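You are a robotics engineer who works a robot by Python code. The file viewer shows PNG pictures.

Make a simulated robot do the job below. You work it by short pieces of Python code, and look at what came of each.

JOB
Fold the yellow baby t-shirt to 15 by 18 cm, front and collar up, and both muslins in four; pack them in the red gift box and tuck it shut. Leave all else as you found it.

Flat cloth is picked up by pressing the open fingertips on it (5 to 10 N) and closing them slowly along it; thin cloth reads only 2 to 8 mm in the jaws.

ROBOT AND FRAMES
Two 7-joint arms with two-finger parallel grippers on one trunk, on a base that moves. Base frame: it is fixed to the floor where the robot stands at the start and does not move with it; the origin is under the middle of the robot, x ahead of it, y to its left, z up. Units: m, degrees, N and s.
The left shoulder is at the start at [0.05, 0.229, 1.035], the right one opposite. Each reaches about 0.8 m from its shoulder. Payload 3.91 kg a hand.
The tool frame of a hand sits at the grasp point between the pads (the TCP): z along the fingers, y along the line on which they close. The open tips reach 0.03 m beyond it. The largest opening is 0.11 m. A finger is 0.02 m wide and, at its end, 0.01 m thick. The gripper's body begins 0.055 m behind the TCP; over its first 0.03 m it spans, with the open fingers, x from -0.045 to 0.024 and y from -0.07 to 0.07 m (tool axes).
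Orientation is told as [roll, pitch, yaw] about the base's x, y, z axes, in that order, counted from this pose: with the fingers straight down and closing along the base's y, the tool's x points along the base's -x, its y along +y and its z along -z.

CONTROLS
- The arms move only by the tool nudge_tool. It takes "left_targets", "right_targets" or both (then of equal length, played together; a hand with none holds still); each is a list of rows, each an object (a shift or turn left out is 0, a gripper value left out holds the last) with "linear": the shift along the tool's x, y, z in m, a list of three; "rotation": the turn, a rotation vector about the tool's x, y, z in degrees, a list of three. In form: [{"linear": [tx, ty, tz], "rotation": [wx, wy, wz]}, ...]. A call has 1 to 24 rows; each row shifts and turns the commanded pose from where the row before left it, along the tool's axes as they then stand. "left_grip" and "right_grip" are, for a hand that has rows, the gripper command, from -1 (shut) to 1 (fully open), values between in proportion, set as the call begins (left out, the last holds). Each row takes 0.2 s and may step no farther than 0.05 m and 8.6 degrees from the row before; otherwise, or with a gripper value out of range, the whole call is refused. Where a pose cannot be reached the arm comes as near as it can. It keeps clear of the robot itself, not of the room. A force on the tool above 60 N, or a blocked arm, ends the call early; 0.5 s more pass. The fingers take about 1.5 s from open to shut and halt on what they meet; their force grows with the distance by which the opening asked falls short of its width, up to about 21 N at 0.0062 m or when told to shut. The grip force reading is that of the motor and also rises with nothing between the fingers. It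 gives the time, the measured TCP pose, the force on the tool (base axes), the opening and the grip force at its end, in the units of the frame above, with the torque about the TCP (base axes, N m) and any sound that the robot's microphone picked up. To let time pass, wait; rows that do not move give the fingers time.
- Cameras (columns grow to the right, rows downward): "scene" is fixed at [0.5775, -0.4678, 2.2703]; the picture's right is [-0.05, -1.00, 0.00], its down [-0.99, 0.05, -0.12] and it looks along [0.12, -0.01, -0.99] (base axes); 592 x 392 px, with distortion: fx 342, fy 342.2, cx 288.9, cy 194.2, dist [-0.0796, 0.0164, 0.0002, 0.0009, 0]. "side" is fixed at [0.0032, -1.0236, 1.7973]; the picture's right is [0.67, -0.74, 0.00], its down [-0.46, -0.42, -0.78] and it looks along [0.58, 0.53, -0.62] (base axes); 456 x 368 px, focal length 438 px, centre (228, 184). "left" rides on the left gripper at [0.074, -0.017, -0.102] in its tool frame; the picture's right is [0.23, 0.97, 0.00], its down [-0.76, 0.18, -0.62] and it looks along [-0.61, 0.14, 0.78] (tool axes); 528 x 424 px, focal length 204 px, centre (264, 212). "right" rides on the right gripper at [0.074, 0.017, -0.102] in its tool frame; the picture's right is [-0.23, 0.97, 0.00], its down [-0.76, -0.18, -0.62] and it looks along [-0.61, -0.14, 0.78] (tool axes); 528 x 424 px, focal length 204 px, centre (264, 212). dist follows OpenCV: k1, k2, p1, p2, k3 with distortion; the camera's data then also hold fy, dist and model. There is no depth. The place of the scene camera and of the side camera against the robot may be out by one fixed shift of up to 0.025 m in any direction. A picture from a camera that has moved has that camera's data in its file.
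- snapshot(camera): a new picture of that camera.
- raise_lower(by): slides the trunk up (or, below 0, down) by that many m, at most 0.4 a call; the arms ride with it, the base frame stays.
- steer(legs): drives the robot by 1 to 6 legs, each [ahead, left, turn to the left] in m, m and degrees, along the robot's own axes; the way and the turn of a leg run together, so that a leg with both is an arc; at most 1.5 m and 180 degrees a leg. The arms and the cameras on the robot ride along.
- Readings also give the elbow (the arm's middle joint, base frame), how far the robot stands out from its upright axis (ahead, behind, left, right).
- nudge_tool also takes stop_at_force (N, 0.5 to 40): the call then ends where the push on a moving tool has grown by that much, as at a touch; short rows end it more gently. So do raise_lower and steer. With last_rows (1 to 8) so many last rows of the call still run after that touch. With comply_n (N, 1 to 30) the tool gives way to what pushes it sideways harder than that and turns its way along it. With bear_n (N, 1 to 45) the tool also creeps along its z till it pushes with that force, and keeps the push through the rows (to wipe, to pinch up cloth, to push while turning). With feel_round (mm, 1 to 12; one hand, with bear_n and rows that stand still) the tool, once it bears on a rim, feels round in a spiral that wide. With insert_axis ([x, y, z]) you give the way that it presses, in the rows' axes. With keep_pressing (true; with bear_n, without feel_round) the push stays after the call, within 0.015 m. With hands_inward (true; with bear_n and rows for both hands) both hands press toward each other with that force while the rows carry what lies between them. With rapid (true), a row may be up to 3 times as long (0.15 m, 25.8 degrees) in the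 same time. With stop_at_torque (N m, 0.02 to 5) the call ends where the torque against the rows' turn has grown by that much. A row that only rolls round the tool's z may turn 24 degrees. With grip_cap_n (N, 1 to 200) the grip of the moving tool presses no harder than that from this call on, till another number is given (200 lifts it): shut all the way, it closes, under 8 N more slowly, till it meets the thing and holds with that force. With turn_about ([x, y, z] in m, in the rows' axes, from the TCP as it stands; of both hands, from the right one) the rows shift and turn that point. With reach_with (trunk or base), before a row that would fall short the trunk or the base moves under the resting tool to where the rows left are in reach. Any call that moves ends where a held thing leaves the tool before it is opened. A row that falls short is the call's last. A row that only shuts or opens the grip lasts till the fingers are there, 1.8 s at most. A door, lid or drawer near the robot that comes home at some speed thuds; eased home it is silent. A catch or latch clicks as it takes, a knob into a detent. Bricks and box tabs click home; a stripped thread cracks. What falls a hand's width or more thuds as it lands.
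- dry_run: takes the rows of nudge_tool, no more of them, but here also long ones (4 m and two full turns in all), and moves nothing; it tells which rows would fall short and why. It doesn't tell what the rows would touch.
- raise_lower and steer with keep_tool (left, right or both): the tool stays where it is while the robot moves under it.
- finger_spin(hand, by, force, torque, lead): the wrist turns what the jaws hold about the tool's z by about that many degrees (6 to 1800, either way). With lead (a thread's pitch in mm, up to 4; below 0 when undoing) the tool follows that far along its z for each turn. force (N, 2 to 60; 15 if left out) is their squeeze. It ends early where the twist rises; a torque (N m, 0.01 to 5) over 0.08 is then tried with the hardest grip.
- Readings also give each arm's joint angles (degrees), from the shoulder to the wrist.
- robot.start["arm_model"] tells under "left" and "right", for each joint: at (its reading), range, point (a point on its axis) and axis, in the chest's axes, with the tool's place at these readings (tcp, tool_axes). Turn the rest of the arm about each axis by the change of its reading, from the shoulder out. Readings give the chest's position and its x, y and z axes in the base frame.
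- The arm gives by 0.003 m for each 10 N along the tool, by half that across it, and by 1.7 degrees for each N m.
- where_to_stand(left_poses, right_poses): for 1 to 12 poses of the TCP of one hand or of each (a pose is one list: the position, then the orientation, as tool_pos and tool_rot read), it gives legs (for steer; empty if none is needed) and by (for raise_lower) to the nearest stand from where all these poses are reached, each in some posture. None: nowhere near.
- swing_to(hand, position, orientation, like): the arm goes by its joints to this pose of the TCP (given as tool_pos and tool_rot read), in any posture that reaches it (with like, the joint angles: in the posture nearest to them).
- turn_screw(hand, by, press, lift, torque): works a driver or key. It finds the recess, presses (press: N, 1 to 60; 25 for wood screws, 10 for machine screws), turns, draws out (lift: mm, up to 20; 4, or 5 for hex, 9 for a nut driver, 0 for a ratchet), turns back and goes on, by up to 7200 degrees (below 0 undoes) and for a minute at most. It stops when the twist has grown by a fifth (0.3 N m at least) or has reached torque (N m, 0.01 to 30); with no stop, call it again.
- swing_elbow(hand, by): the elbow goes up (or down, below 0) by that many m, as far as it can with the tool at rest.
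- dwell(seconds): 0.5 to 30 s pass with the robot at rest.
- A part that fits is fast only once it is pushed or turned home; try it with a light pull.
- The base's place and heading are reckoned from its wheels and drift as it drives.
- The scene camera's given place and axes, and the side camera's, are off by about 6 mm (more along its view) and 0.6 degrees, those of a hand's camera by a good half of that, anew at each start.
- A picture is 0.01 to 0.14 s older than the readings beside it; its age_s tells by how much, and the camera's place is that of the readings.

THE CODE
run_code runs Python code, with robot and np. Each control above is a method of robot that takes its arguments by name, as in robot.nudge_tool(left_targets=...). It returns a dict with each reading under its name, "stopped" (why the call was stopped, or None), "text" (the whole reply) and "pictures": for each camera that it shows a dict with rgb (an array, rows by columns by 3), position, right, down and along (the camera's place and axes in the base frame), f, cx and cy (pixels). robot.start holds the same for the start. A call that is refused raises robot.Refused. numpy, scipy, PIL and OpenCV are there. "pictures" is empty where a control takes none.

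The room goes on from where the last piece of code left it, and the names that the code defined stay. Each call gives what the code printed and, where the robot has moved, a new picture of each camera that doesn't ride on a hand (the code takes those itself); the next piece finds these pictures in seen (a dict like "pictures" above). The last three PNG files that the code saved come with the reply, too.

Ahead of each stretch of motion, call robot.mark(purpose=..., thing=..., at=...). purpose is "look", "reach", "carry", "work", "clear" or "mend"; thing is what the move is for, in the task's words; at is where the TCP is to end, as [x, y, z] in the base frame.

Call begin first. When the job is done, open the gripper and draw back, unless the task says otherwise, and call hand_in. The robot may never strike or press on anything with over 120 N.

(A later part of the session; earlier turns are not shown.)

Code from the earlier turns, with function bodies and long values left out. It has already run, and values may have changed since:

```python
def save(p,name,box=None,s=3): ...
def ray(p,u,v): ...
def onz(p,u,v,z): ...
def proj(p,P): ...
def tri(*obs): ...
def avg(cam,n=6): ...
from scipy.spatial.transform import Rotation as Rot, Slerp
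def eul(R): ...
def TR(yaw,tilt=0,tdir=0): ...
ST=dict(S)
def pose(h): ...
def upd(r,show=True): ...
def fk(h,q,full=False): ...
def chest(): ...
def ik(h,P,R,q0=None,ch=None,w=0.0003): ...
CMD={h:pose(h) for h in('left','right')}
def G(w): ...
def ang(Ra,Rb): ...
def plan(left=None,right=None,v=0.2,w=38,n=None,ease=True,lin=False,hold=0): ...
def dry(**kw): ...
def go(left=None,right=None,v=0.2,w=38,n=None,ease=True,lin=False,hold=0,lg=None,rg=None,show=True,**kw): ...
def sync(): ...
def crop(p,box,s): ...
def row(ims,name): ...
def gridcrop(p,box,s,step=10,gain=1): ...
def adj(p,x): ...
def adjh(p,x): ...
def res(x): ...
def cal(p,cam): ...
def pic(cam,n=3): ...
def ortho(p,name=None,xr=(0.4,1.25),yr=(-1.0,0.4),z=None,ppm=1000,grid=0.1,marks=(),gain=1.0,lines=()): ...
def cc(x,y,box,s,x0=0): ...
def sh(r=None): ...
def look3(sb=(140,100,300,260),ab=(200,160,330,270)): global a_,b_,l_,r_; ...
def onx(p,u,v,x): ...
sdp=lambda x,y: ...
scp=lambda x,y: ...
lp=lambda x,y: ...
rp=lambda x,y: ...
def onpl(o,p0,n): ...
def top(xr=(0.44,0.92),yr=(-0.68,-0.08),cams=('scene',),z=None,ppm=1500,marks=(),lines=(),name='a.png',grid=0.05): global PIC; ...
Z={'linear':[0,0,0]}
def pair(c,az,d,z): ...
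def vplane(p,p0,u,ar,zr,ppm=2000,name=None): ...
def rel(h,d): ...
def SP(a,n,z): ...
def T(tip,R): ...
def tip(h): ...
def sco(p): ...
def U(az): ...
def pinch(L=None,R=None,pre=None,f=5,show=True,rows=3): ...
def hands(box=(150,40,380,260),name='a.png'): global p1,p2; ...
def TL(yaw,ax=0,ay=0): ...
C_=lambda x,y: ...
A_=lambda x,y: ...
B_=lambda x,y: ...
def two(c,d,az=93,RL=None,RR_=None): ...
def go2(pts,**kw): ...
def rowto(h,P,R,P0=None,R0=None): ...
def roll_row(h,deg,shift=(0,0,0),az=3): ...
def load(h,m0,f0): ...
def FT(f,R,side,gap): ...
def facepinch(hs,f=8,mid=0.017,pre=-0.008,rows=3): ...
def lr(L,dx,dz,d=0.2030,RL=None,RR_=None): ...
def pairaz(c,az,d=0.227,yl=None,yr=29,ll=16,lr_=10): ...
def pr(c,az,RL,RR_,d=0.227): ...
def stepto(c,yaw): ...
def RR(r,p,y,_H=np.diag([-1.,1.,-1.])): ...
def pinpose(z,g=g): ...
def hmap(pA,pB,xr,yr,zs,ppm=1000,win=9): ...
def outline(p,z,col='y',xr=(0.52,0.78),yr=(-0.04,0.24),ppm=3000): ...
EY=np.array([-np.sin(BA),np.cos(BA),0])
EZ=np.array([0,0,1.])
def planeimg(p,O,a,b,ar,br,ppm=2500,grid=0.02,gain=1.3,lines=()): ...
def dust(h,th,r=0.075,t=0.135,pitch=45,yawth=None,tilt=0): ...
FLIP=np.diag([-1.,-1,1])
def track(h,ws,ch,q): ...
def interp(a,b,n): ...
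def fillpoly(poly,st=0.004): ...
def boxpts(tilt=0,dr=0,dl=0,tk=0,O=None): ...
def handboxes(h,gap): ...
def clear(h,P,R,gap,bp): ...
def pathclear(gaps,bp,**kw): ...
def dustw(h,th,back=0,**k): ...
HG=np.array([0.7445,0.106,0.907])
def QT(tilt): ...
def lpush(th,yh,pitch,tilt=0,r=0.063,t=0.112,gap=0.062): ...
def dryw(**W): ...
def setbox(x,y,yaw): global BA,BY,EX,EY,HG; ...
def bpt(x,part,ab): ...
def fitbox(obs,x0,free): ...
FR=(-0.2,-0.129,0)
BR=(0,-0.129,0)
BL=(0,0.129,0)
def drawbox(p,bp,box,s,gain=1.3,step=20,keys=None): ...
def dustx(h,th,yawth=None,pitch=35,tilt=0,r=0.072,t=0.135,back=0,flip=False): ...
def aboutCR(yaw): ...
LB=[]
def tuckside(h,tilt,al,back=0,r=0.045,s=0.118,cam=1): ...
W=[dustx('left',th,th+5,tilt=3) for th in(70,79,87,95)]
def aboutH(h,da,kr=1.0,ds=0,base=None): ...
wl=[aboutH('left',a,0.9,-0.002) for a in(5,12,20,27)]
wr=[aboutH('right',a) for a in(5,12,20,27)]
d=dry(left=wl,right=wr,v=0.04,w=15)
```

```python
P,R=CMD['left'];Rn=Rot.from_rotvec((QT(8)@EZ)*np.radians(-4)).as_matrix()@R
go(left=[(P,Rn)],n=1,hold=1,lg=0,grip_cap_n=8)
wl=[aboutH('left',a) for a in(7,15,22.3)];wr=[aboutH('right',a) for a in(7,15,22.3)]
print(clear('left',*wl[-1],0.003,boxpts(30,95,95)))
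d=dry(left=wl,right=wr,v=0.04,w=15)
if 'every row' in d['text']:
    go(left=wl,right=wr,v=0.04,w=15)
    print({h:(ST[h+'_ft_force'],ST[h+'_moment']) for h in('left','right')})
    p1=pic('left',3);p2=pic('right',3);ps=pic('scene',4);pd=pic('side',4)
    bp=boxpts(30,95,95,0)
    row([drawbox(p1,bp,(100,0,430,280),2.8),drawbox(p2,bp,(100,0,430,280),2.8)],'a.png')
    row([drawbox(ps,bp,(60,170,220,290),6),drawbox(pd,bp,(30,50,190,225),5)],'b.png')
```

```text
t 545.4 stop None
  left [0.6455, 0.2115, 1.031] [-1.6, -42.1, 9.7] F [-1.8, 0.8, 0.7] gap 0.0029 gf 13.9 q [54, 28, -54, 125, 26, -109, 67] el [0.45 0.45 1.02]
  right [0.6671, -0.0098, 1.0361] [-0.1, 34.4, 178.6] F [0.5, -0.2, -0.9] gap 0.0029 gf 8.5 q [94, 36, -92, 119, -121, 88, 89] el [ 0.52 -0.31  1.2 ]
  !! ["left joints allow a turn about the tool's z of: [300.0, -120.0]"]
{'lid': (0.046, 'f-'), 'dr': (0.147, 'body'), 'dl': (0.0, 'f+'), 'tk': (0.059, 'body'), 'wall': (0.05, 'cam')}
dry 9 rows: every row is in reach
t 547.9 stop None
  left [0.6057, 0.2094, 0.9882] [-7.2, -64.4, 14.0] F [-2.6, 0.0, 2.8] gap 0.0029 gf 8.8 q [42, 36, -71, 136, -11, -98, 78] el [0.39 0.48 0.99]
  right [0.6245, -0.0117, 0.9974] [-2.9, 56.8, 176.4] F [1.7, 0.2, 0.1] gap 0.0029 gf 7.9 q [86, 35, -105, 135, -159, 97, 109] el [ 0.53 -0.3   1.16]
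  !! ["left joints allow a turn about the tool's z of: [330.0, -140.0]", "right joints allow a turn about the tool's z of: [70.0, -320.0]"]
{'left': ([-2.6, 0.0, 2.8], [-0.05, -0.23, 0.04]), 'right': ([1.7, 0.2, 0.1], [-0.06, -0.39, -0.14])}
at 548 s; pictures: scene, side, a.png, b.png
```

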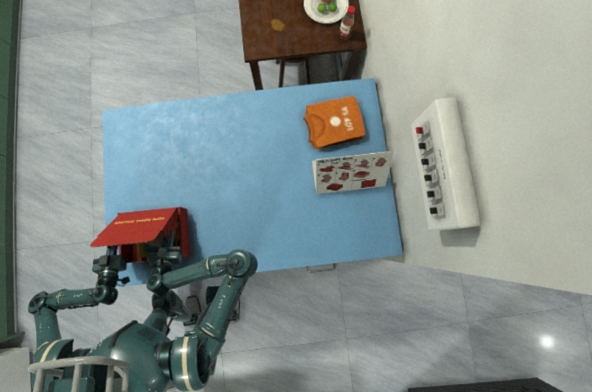

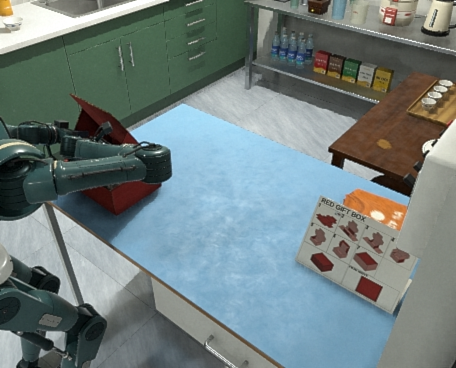

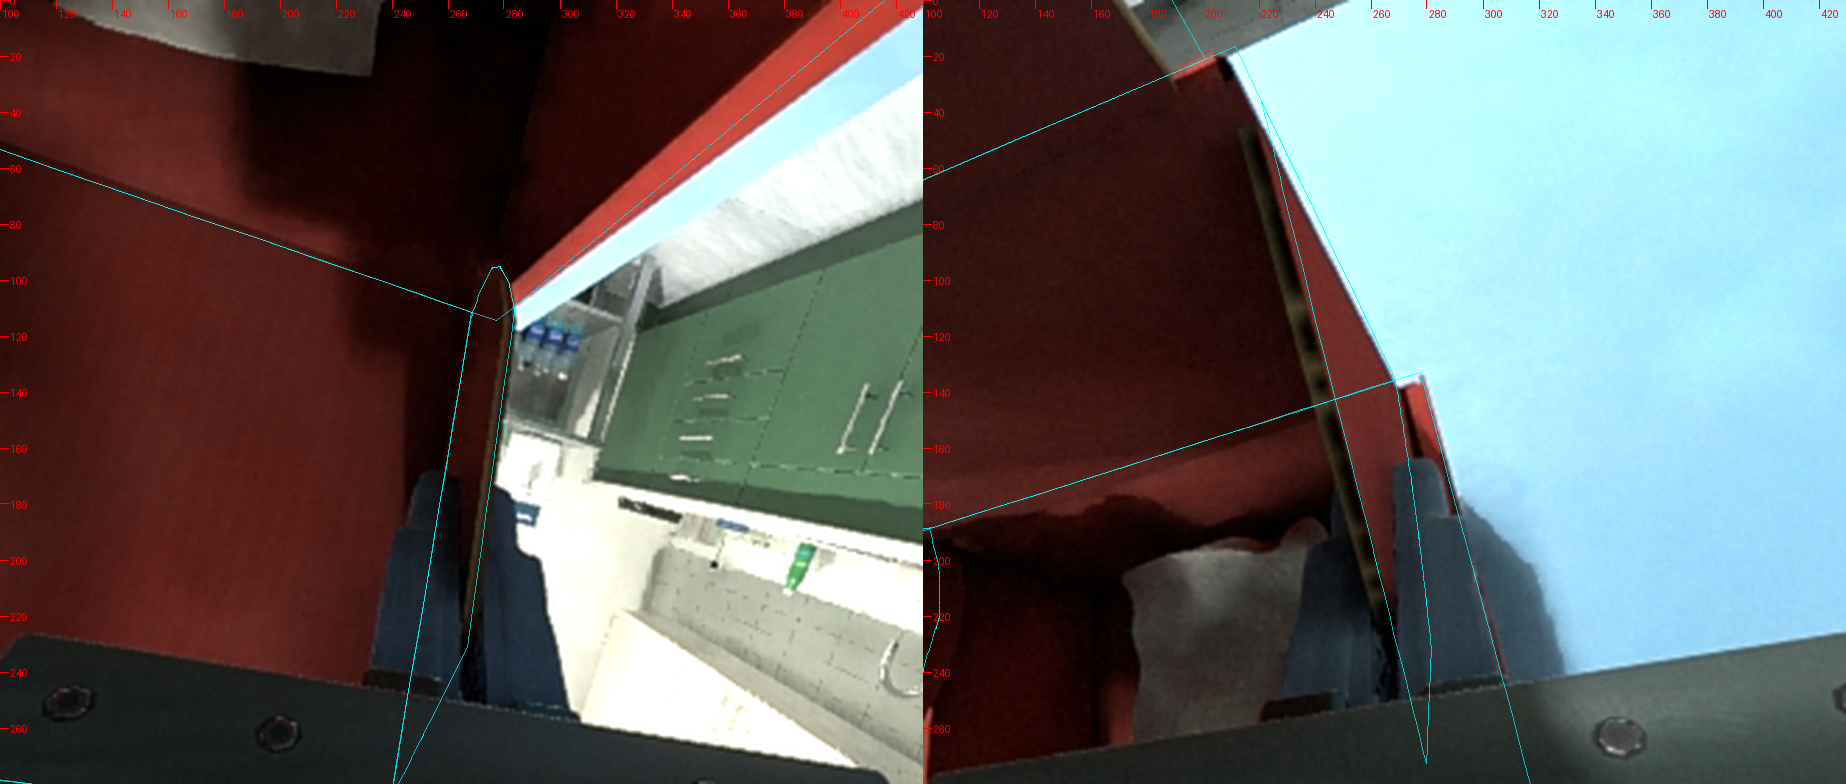

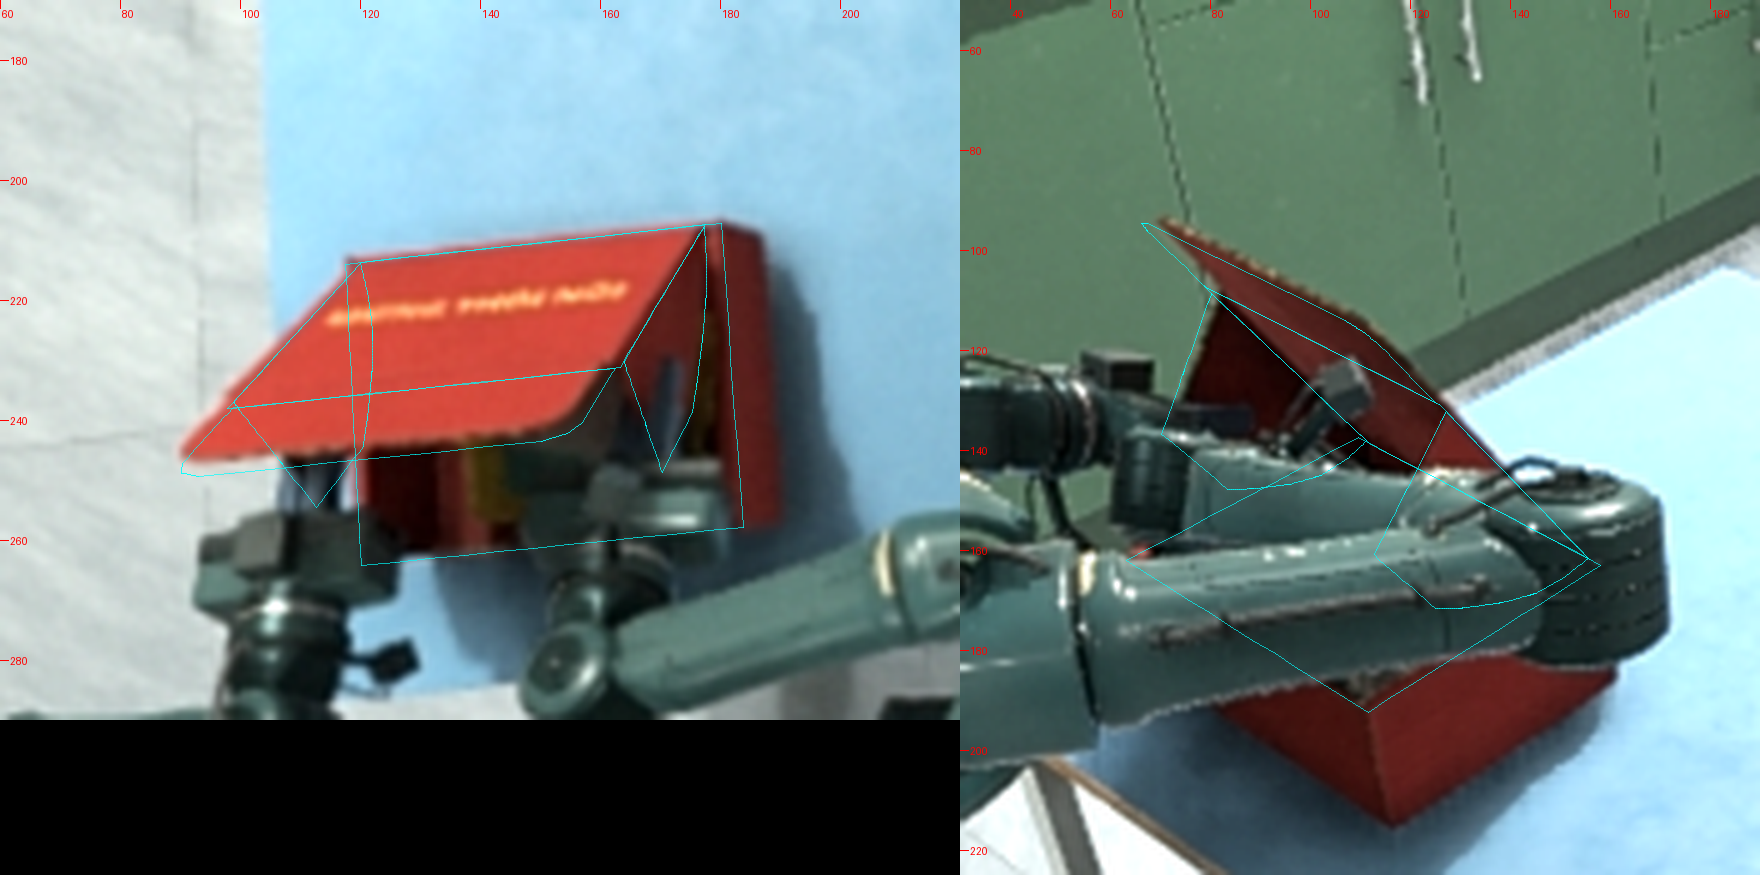

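```python
x=fitbox([(p2,278,134,'box',BR),(ps,117.8,213,'box',BL),(ps,180,206.3,'box',BR),(pd,111.5,191.5,'box',FR),(p2,206,23,'lid',(-0.118,0.198))],[HG[0],HG[1],2.8,30,95,95,0],[0,1,2,3])
setbox(0.741,0.107,2.5)
sync();P,R=CMD['right'];TL0=29.5
w0=(P-R[:,2]*0.062,R)
goal=tuckside('right',TL0,0,back=0.05,r=0.047,s=0.128,cam=-1)
print(ang(R,goal[1]),goal[0])
mid=interp(w0,goal,4)
RS=[w0,(mid[0][0]+np.array([-0.005,-0.055,0.0]),mid[0][1]),(mid[1][0]+np.array([-0.01,-0.075,0.0]),mid[1][1]),(mid[2][0]+np.array([-0.005,-0.05,0.0]),mid[2][1]),goal]
pathclear({'right':0.03},boxpts(TL0,90,95,0),right=RS[1:],v=0.15) if False else None
o=plan(right=RS,v=0.14)['right']
for i in range(0,len(o[1]),2): print(i,o[1][i].round(3),clear('right',o[1][i],o[2][i],0.03,boxpts(TL0,92,95,0)))
d=dry(right=RS,v=0.14)
RF=[tuckside('right',TL0+25*k,88*k,r=0.047,s=0.128,cam=-1) for k in(0,0.25,0.5,0.75,1)]
dryw(right=RS+RF)
for x_ in track('right',RS+RF,None,np.array(ST['right_joint angles'])): print(x_)
print(clear('right',*RF[-1],0.003,boxpts(TL0+25,90,90,88)))
```

```text
fit [0.7436 0.1065] [ 2.1 30.5 95.  95.   0. ] res mm [-1. -2. -1. -0.  1.  2. -0.  1.  0. -0.]
135.6145461420812 [ 0.6282353  -0.07609299  1.12023715]
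0 [ 0.624 -0.012  0.997] {'lid': (0.037, 'f-'), 'dr': (0.012, 'F+'), 'dl': (0.151, 'body'), 'tk': (0.007, 'cam'), 'wall': (0.065, 'f+')}
2 [ 0.582 -0.012  1.022] {'lid': (0.062, 'f-'), 'dr': (0.012, 'f+'), 'dl': (0.163, 'body'), 'tk': (0.041, 'cam'), 'wall': (0.09, 'f+')}
4 [ 0.574 -0.021  1.039] {'lid': (0.062, 'f-'), 'dr': (0.013, 'f-'), 'dl': (0.182, 'body'), 'tk': (0.051, 'cam'), 'wall': (0.103, 'f+')}
6 [ 0.578 -0.059  1.047] {'lid': (0.057, 'f-'), 'dr': (0.018, 'f-'), 'dl': (0.227, 'body'), 'tk': (0.052, 'body'), 'wall': (0.114, 'f+')}
8 [ 0.582 -0.088  1.056] {'lid': (0.064, 'f-'), 'dr': (0.043, 'f-'), 'dl': (0.264, 'f-'), 'tk': (0.054, 'body'), 'wall': (0.129, 'f+')}
10 [ 0.586 -0.108  1.065] {'lid': (0.074, 'f-'), 'dr': (0.063, 'f-'), 'dl': (0.284, 'f-'), 'tk': (0.077, 'f-'), 'wall': (0.143, 'f+')}
12 [ 0.59  -0.119  1.075] {'lid': (0.079, 'f-'), 'dr': (0.075, 'f-'), 'dl': (0.296, 'f-'), 'tk': (0.08, 'f-'), 'wall': (0.154, 'f+')}
14 [ 0.597 -0.117  1.085] {'lid': (0.074, 'f-'), 'dr': (0.075, 'f-'), 'dl': (0.296, 'f-'), 'tk': (0.072, 'f-'), 'wall': (0.16, 'f+')}
16 [ 0.606 -0.112  1.094] {'lid': (0.069, 'f-'), 'dr': (0.072, 'f-'), 'dl': (0.295, 'f-'), 'tk': (0.062, 'f-'), 'wall': (0.165, 'f+')}
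18 [ 0.614 -0.105  1.104] {'lid': (0.064, 'f-'), 'dr': (0.068, 'f-'), 'dl': (0.293, 'f-'), 'tk': (0.055, 'f-'), 'wall': (0.172, 'f+')}
20 [ 0.622 -0.09   1.113] {'lid': (0.055, 'f-'), 'dr': (0.06, 'f-'), 'dl': (0.283, 'f-'), 'tk': (0.045, 'f-'), 'wall': (0.182, 'f+')}
22 [ 0.628 -0.076  1.12 ] {'lid': (0.05, 'f-'), 'dr': (0.056, 'f+'), 'dl': (0.269, 'f+'), 'tk': (0.036, 'f+'), 'wall': (0.167, 'cam')}
dry 22 rows: right hand would fall short: row 3, 4, 5, 6, 7, 8, 9 (row 3: joint 4 at its end (1 is at the shoulder); short by 0.008 m and 1.0 degrees; another posture of the arm reaches the last pose; with reach_with the robot looks for a place from which the rows are in reach)
right hand would fall short: row 1, 2, 3, 4 (row 1: joint 4 at its end (1 is at the shoulder); short by 0.007 m and 0.0 degrees; another posture of the arm reaches the last pose; with reach_with the robot looks for a place from which the rows are in reach)
(array([  89.,   29., -101.,  141., -149.,  110.,  113.]), 0.013, 2.5, array([ 0.54, -0.27,  1.17]))
(array([  91.,   67.,  -85.,  141., -114.,   69.,   96.]), 0.011, 2.6, array([ 0.41, -0.43,  1.18]))
(array([ 88.,  82., -81., 129., -72.,  54.,  74.]), 0.0, 0.0, array([ 0.33, -0.46,  1.18]))
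(array([ 79.,  78., -78., 113., -35.,  55.,  61.]), 0.0, 0.0, array([ 0.35, -0.45,  1.17]))
(array([ 68.,  70., -74., 105.,  -7.,  55.,  57.]), 0.0, 0.0, array([ 0.39, -0.43,  1.14]))
(array([ 69.,  64., -75., 108.,  -9.,  46.,  59.]), 0.0, 0.0, array([ 0.41, -0.42,  1.13]))
(array([ 58.,  68., -69., 114., -11.,  44.,  28.]), 0.0, 0.0, array([ 0.39, -0.43,  1.11]))
(array([ 46.,  69., -63., 117., -13.,  43.,  -5.]), 0.0, 0.0, array([ 0.37, -0.43,  1.1 ]))
(array([ 35.,  67., -58., 116., -17.,  44., -37.]), 0.0, 0.0, array([ 0.36, -0.43,  1.07]))
(array([ 27.,  63., -52., 112., -22.,  47., -66.]), 0.0, 0.0, array([ 0.35, -0.42,  1.05]))
{'lid': (0.035, 'F+'), 'dr': (0.005, 'F+'), 'dl': (0.216, 'f+'), 'tk': (0.001, 'f+'), 'wall': (0.055, 'body')}
at 548 s; pictures: scene, side
```

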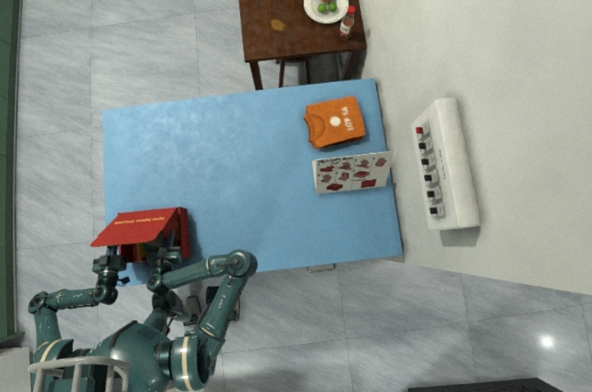

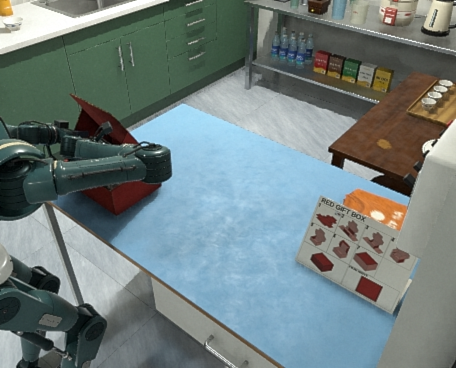

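```python
setbox(0.7435,0.1065,2.2);TL0=30.3
goal=tuckside('right',TL0,0,back=0.045,r=0.047,s=0.128,cam=-1)
def RZ(az,pitch,roll): return TR(az,pitch,az)@FLIP@Rot.from_rotvec([0,0,np.radians(roll)]).as_matrix()
for ro in(-150,150): print(ro,ang(RZ(92.2,90,ro),goal[1]))
print(ang(RZ(-3,57,0),R))
RS=[(P-R[:,2]*0.032,RZ(0,53,0)),(np.array([0.575,-0.012,1.026]),RZ(6,45,4)),(np.array([0.578,-0.04,1.04]),RZ(40,40,42)),(np.array([0.592,-0.075,1.062]),RZ(72,50,90)),(np.array([0.612,-0.085,1.095]),RZ(88,72,128)),goal]
o=plan(right=RS,v=0.12)['right']
for i in range(0,len(o[1]),2): print(i,o[1][i].round(3),clear('right',o[1][i],o[2][i],0.03,boxpts(TL0,92,95,0)))
d=dry(right=RS,v=0.12)
for x_ in track('right',RS,None,np.array(ST['right_joint angles'])): print(x_)
```

```text
-150 60.300000000000004
150 0.3000000000000048
2.4279014725733004
0 [ 0.624 -0.012  0.997] {'lid': (0.037, 'f-'), 'dr': (0.012, 'F+'), 'dl': (0.152, 'body'), 'tk': (0.005, 'cam'), 'wall': (0.065, 'f+')}
2 [ 0.595 -0.012  1.016] {'lid': (0.056, 'f-'), 'dr': (0.012, 'f+'), 'dl': (0.162, 'body'), 'tk': (0.016, 'cam'), 'wall': (0.083, 'f+')}
4 [ 0.575 -0.015  1.03 ] {'lid': (0.07, 'f-'), 'dr': (0.011, 'f+'), 'dl': (0.189, 'body'), 'tk': (0.027, 'cam'), 'wall': (0.091, 'f+')}
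6 [ 0.577 -0.034  1.037] {'lid': (0.066, 'F-'), 'dr': (0.01, 'f-'), 'dl': (0.209, 'f-'), 'tk': (0.054, 'body'), 'wall': (0.094, 'f+')}
8 [ 0.581 -0.051  1.046] {'lid': (0.057, 'F-'), 'dr': (0.017, 'f-'), 'dl': (0.224, 'f-'), 'tk': (0.037, 'body'), 'wall': (0.102, 'f+')}
10 [ 0.587 -0.068  1.055] {'lid': (0.049, 'f-'), 'dr': (0.028, 'f-'), 'dl': (0.242, 'f-'), 'tk': (0.049, 'F-'), 'wall': (0.113, 'f+')}
12 [ 0.594 -0.077  1.065] {'lid': (0.043, 'f-'), 'dr': (0.036, 'f-'), 'dl': (0.254, 'f-'), 'tk': (0.044, 'f-'), 'wall': (0.125, 'f+')}
14 [ 0.601 -0.082  1.078] {'lid': (0.04, 'f-'), 'dr': (0.042, 'f-'), 'dl': (0.263, 'f-'), 'tk': (0.04, 'f-'), 'wall': (0.138, 'f+')}
16 [ 0.609 -0.085  1.09 ] {'lid': (0.043, 'f-'), 'dr': (0.048, 'f-'), 'dl': (0.27, 'f-'), 'tk': (0.036, 'f-'), 'wall': (0.152, 'f+')}
18 [ 0.617 -0.083  1.103] {'lid': (0.046, 'f-'), 'dr': (0.051, 'f-'), 'dl': (0.274, 'f-'), 'tk': (0.035, 'f-'), 'wall': (0.167, 'f+')}
20 [ 0.625 -0.074  1.115] {'lid': (0.046, 'f-'), 'dr': (0.052, 'f-'), 'dl': (0.267, 'f+'), 'tk': (0.032, 'f-'), 'wall': (0.169, 'cam')}
dry 21 rows: every row is in reach
(array([  89.,   34., -101.,  140., -150.,  101.,  108.]), 0.0, 0.0, array([ 0.53, -0.3 ,  1.17]))
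(array([  91.,   37.,  -95.,  141., -136.,   97.,  105.]), 0.006, 1.3, array([ 0.52, -0.31,  1.18]))
(array([  88.,   63.,  -86.,  141., -117.,   63.,   90.]), 0.003, 0.7, array([ 0.43, -0.41,  1.18]))
(array([ 81.,  77., -79., 128., -72.,  46.,  66.]), 0.0, 0.0, array([ 0.36, -0.45,  1.17]))
(array([ 70.,  75., -72., 113., -30.,  50.,  55.]), 0.0, 0.0, array([ 0.36, -0.44,  1.15]))
(array([ 64.,  69., -69., 105.,  -9.,  54.,  58.]), 0.0, 0.0, array([ 0.39, -0.43,  1.13]))
at 548 s; pictures: scene, side
```

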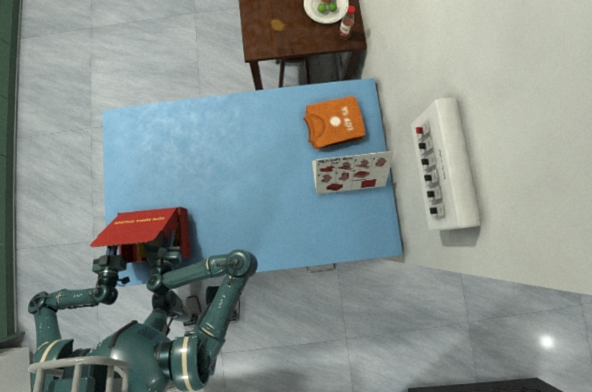

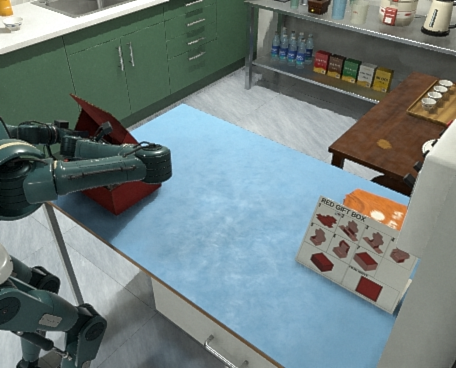

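```python
robot.mark(purpose='clear',thing='right dust flap of the red gift box',at=[float(v) for v in RS[1][0]])
upd(robot.nudge_tool(right_targets=[Z]*2,right_grip=G(0.026),grip_cap_n=200),False)
robot.mark(purpose='reach',thing='tuck flap of the red gift box',at=[float(v) for v in tuckside('right',TL0,0,r=0.047,s=0.128,cam=-1)[0]])
go(right=RS,v=0.12)
print({h:(ST[h+'_ft_force'],ST[h+'_moment']) for h in('left','right')})
p1=pic('left',3);p2=pic('right',3);ps=pic('scene',4);pd=pic('side',4)
bp=boxpts(TL0,90,95,0)
row([drawbox(p1,bp,(100,0,430,280),2.8),drawbox(p2,bp,(100,0,430,280),2.8)],'a.png')
row([drawbox(ps,bp,(60,170,220,290),6),drawbox(pd,bp,(30,50,190,225),5)],'b.png')
```

```text
t 553.5 stop None
  left [0.6048, 0.2092, 0.9878] [-7.3, -64.2, 14.1] F [-3.0, -0.9, 3.8] gap 0.0029 gf 8.8 q [43, 36, -72, 137, -10, -98, 79] el [0.39 0.48 0.99]
  right [0.6271, -0.0715, 1.1174] [-90.7, -60.1, -176.9] F [-0.2, -0.6, -3.6] gap 0.0259 gf 0.1 q [68, 69, -75, 105, -6, 54, 56] el [ 0.39 -0.43  1.14]
  !! ["right joints allow a turn about the tool's z of: [130.0, -270.0]"]
{'left': ([-3.0, -0.9, 3.8], [-0.03, -0.1, -0.02]), 'right': ([-0.2, -0.6, -3.6], [0.5, 0.04, -0.03])}
at 553 s; pictures: scene, side, a.png, b.png
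```

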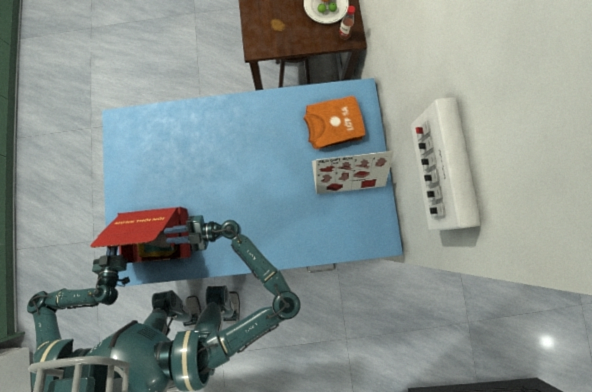

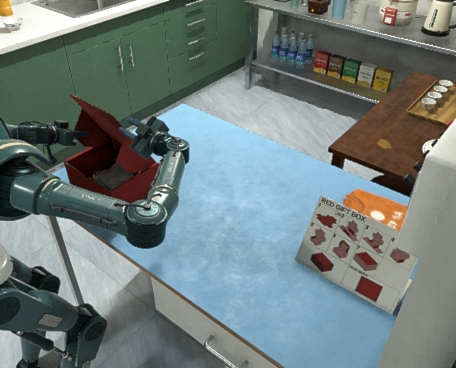

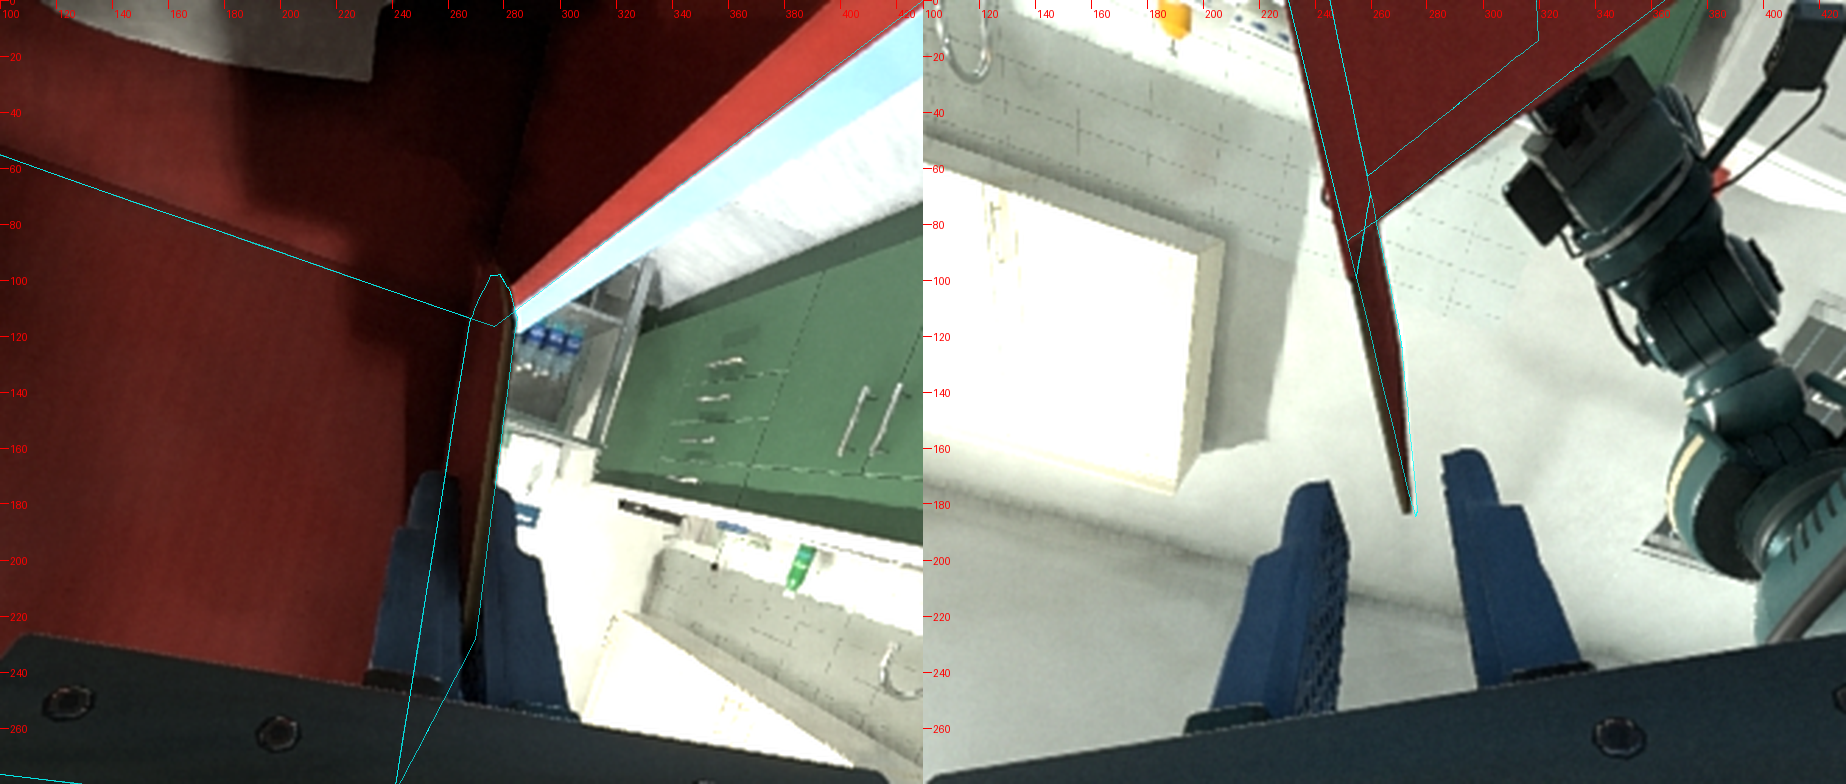

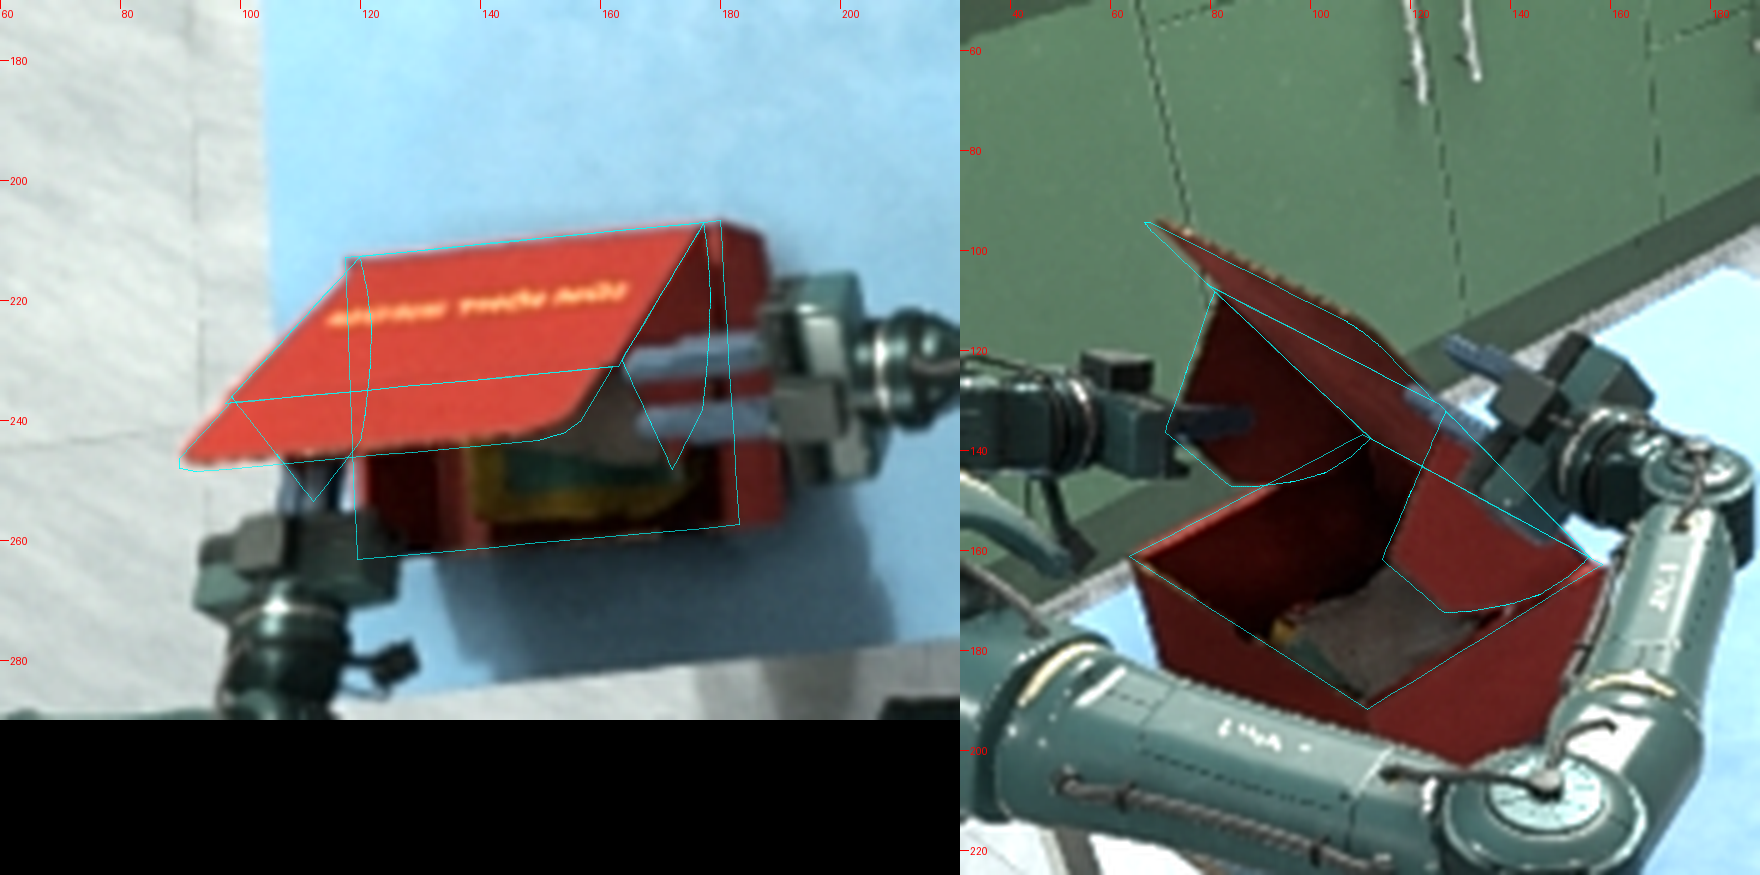

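```python
TL0=30.0
g=tuckside('right',TL0,0,r=0.047,s=0.126,cam=-1)
go(right=[g],v=0.07,show=False)
upd(robot.nudge_tool(right_targets=[Z]*2,right_grip=-1));CMD['right']=g
p2=pic('right',3);im=drawbox(p2,boxpts(TL0,90,95,0),(100,0,430,280),2.8)
P,R=pose('left');CMD['left']=(P,R)
LW=[(P-R[:,2]*0.03,TR(9,56,9)),(np.array([0.556,0.208,1.018]),TR(9,41,14)),(np.array([0.558,0.25,1.04]),TR(-15,24,0)),(np.array([0.562,0.31,1.075]),TR(-55,8,0)),(np.array([0.562,0.32,1.09]),TR(-87.8,4,0))]
o=plan(left=LW,v=0.12)['left']
for i in range(0,len(o[1]),2): print(i,o[1][i].round(3),clear('left',o[1][i],o[2][i],0.03,boxpts(TL0,90,91,0)))
d=dry(left=LW,v=0.12);im.save('a.png')
```

```text
t 555.8 stop None
  left [0.6049, 0.2094, 0.9878] [-7.1, -64.2, 14.0] F [-2.9, -1.0, 3.8] gap 0.0029 gf 8.9 q [44, 36, -72, 137, -10, -98, 79] el [0.39 0.48 0.99]
  right [0.6258, -0.0252, 1.1175] [-90.3, -60.1, -177.2] F [-0.2, -0.6, -3.5] gap 0.0022 gf 21.1 q [69, 64, -76, 108, -8, 46, 58] el [ 0.41 -0.42  1.13]
  !! ["right joints allow a turn about the tool's z of: [150.0, -270.0]"]
0 [0.605 0.209 0.988] {'lid': (0.048, 'f-'), 'dr': (0.153, 'body'), 'dl': (0.005, 'F+'), 'tk': (0.063, 'body'), 'wall': (0.054, 'cam')}
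2 [0.575 0.207 1.002] {'lid': (0.07, 'f-'), 'dr': (0.158, 'body'), 'dl': (0.006, 'f+'), 'tk': (0.069, 'body'), 'wall': (0.07, 'f+')}
4 [0.556 0.208 1.018] {'lid': (0.076, 'body'), 'dr': (0.168, 'body'), 'dl': (0.012, 'f+'), 'tk': (0.063, 'body'), 'wall': (0.083, 'f+')}
6 [0.557 0.225 1.03 ] {'lid': (0.078, 'body'), 'dr': (0.183, 'body'), 'dl': (0.009, 'f-'), 'tk': (0.054, 'body'), 'wall': (0.091, 'f-')}
8 [0.558 0.251 1.04 ] {'lid': (0.073, 'body'), 'dr': (0.208, 'body'), 'dl': (0.017, 'f-'), 'tk': (0.045, 'body'), 'wall': (0.099, 'f-')}
10 [0.56  0.274 1.053] {'lid': (0.079, 'body'), 'dr': (0.233, 'body'), 'dl': (0.039, 'f-'), 'tk': (0.047, 'body'), 'wall': (0.114, 'f-')}
12 [0.561 0.297 1.065] {'lid': (0.09, 'body'), 'dr': (0.26, 'body'), 'dl': (0.066, 'f-'), 'tk': (0.056, 'body'), 'wall': (0.134, 'f-')}
14 [0.562 0.31  1.075] {'lid': (0.096, 'body'), 'dr': (0.283, 'body'), 'dl': (0.087, 'f-'), 'tk': (0.064, 'body'), 'wall': (0.149, 'f-')}
16 [0.562 0.316 1.083] {'lid': (0.099, 'body'), 'dr': (0.306, 'body'), 'dl': (0.1, 'f+'), 'tk': (0.068, 'body'), 'wall': (0.16, 'f-')}
18 [0.562 0.32  1.089] {'lid': (0.094, 'body'), 'dr': (0.308, 'body'), 'dl': (0.099, 'f+'), 'tk': (0.065, 'body'), 'wall': (0.17, 'f-')}
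dry 19 rows: every row is in reach
at 556 s; pictures: scene, side, a.png
```

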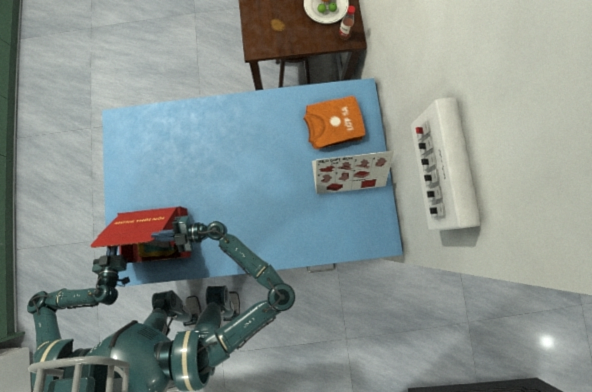

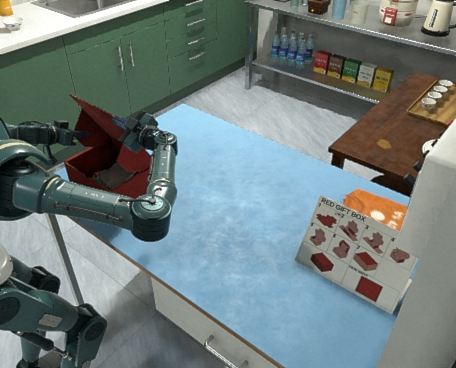

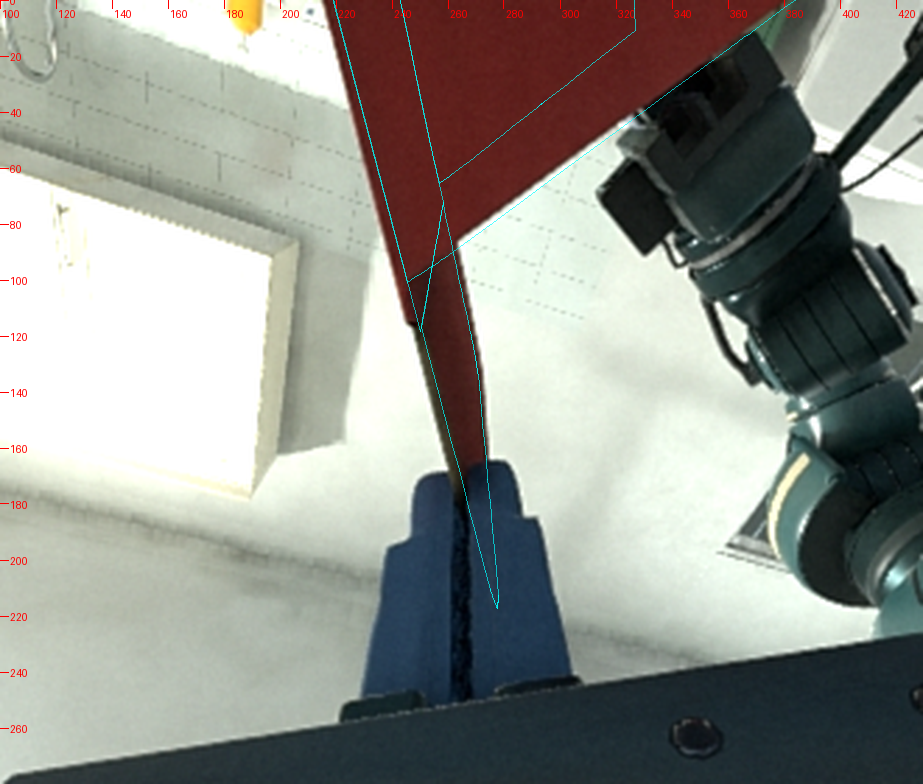

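```python
robot.mark(purpose='clear',thing='left dust flap of the red gift box',at=[float(v) for v in LW[-1][0]])
upd(robot.nudge_tool(left_targets=[Z]*2,left_grip=G(0.03),grip_cap_n=200),False)
go(left=LW,v=0.12,show=False)
RF=[tuckside('right',TL0+24*k,88*k,r=0.047,s=0.126,cam=-1) for k in np.linspace(0.1,1,10)]
d=dry(right=RF[:5],v=0.06,w=30)
if 'every row' in d['text']:
    robot.mark(purpose='work',thing='tuck flap of the red gift box',at=[float(v) for v in RF[-1][0]])
    go(right=RF[:5],v=0.06,w=30)
    print({h:(ST[h+'_ft_force'],ST[h+'_moment']) for h in('left','right')})
    p1=pic('left',3);p2=pic('right',3);ps=pic('scene',4);pd=pic('side',4)
    bp=boxpts(TL0+12,90,90,44)
    row([drawbox(p1,bp,(150,80,480,360),2.8),drawbox(p2,bp,(100,0,430,280),2.8)],'a.png')
    row([drawbox(ps,bp,(60,170,220,290),6),drawbox(pd,bp,(30,50,190,225),5)],'b.png')
```

```text
dry 11 rows: every row is in reach
t 563.9 stop None
  left [0.5623, 0.319, 1.0896] [3.8, 0.1, -87.5] F [-0.3, 0.2, -0.1] gap 0.0299 gf 0.1 q [90, 56, -70, 119, 97, -106, -28] el [0.39 0.56 1.19]
  right [0.5693, -0.0266, 1.0559] [-90.1, -4.3, -177.5] F [-0.6, -0.8, -2.5] gap 0.0022 gf 20.4 q [48, 68, -65, 117, -13, 43, -5] el [ 0.37 -0.43  1.1 ]
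  !! ["right joints allow a turn about the tool's z of: [220.0, -210.0]"]
{'left': ([-0.3, 0.2, -0.1], [-0.04, -0.05, -0.02]), 'right': ([-0.6, -0.8, -2.5], [0.48, 0.27, 0.02])}
at 564 s; pictures: scene, side, a.png, b.png
```

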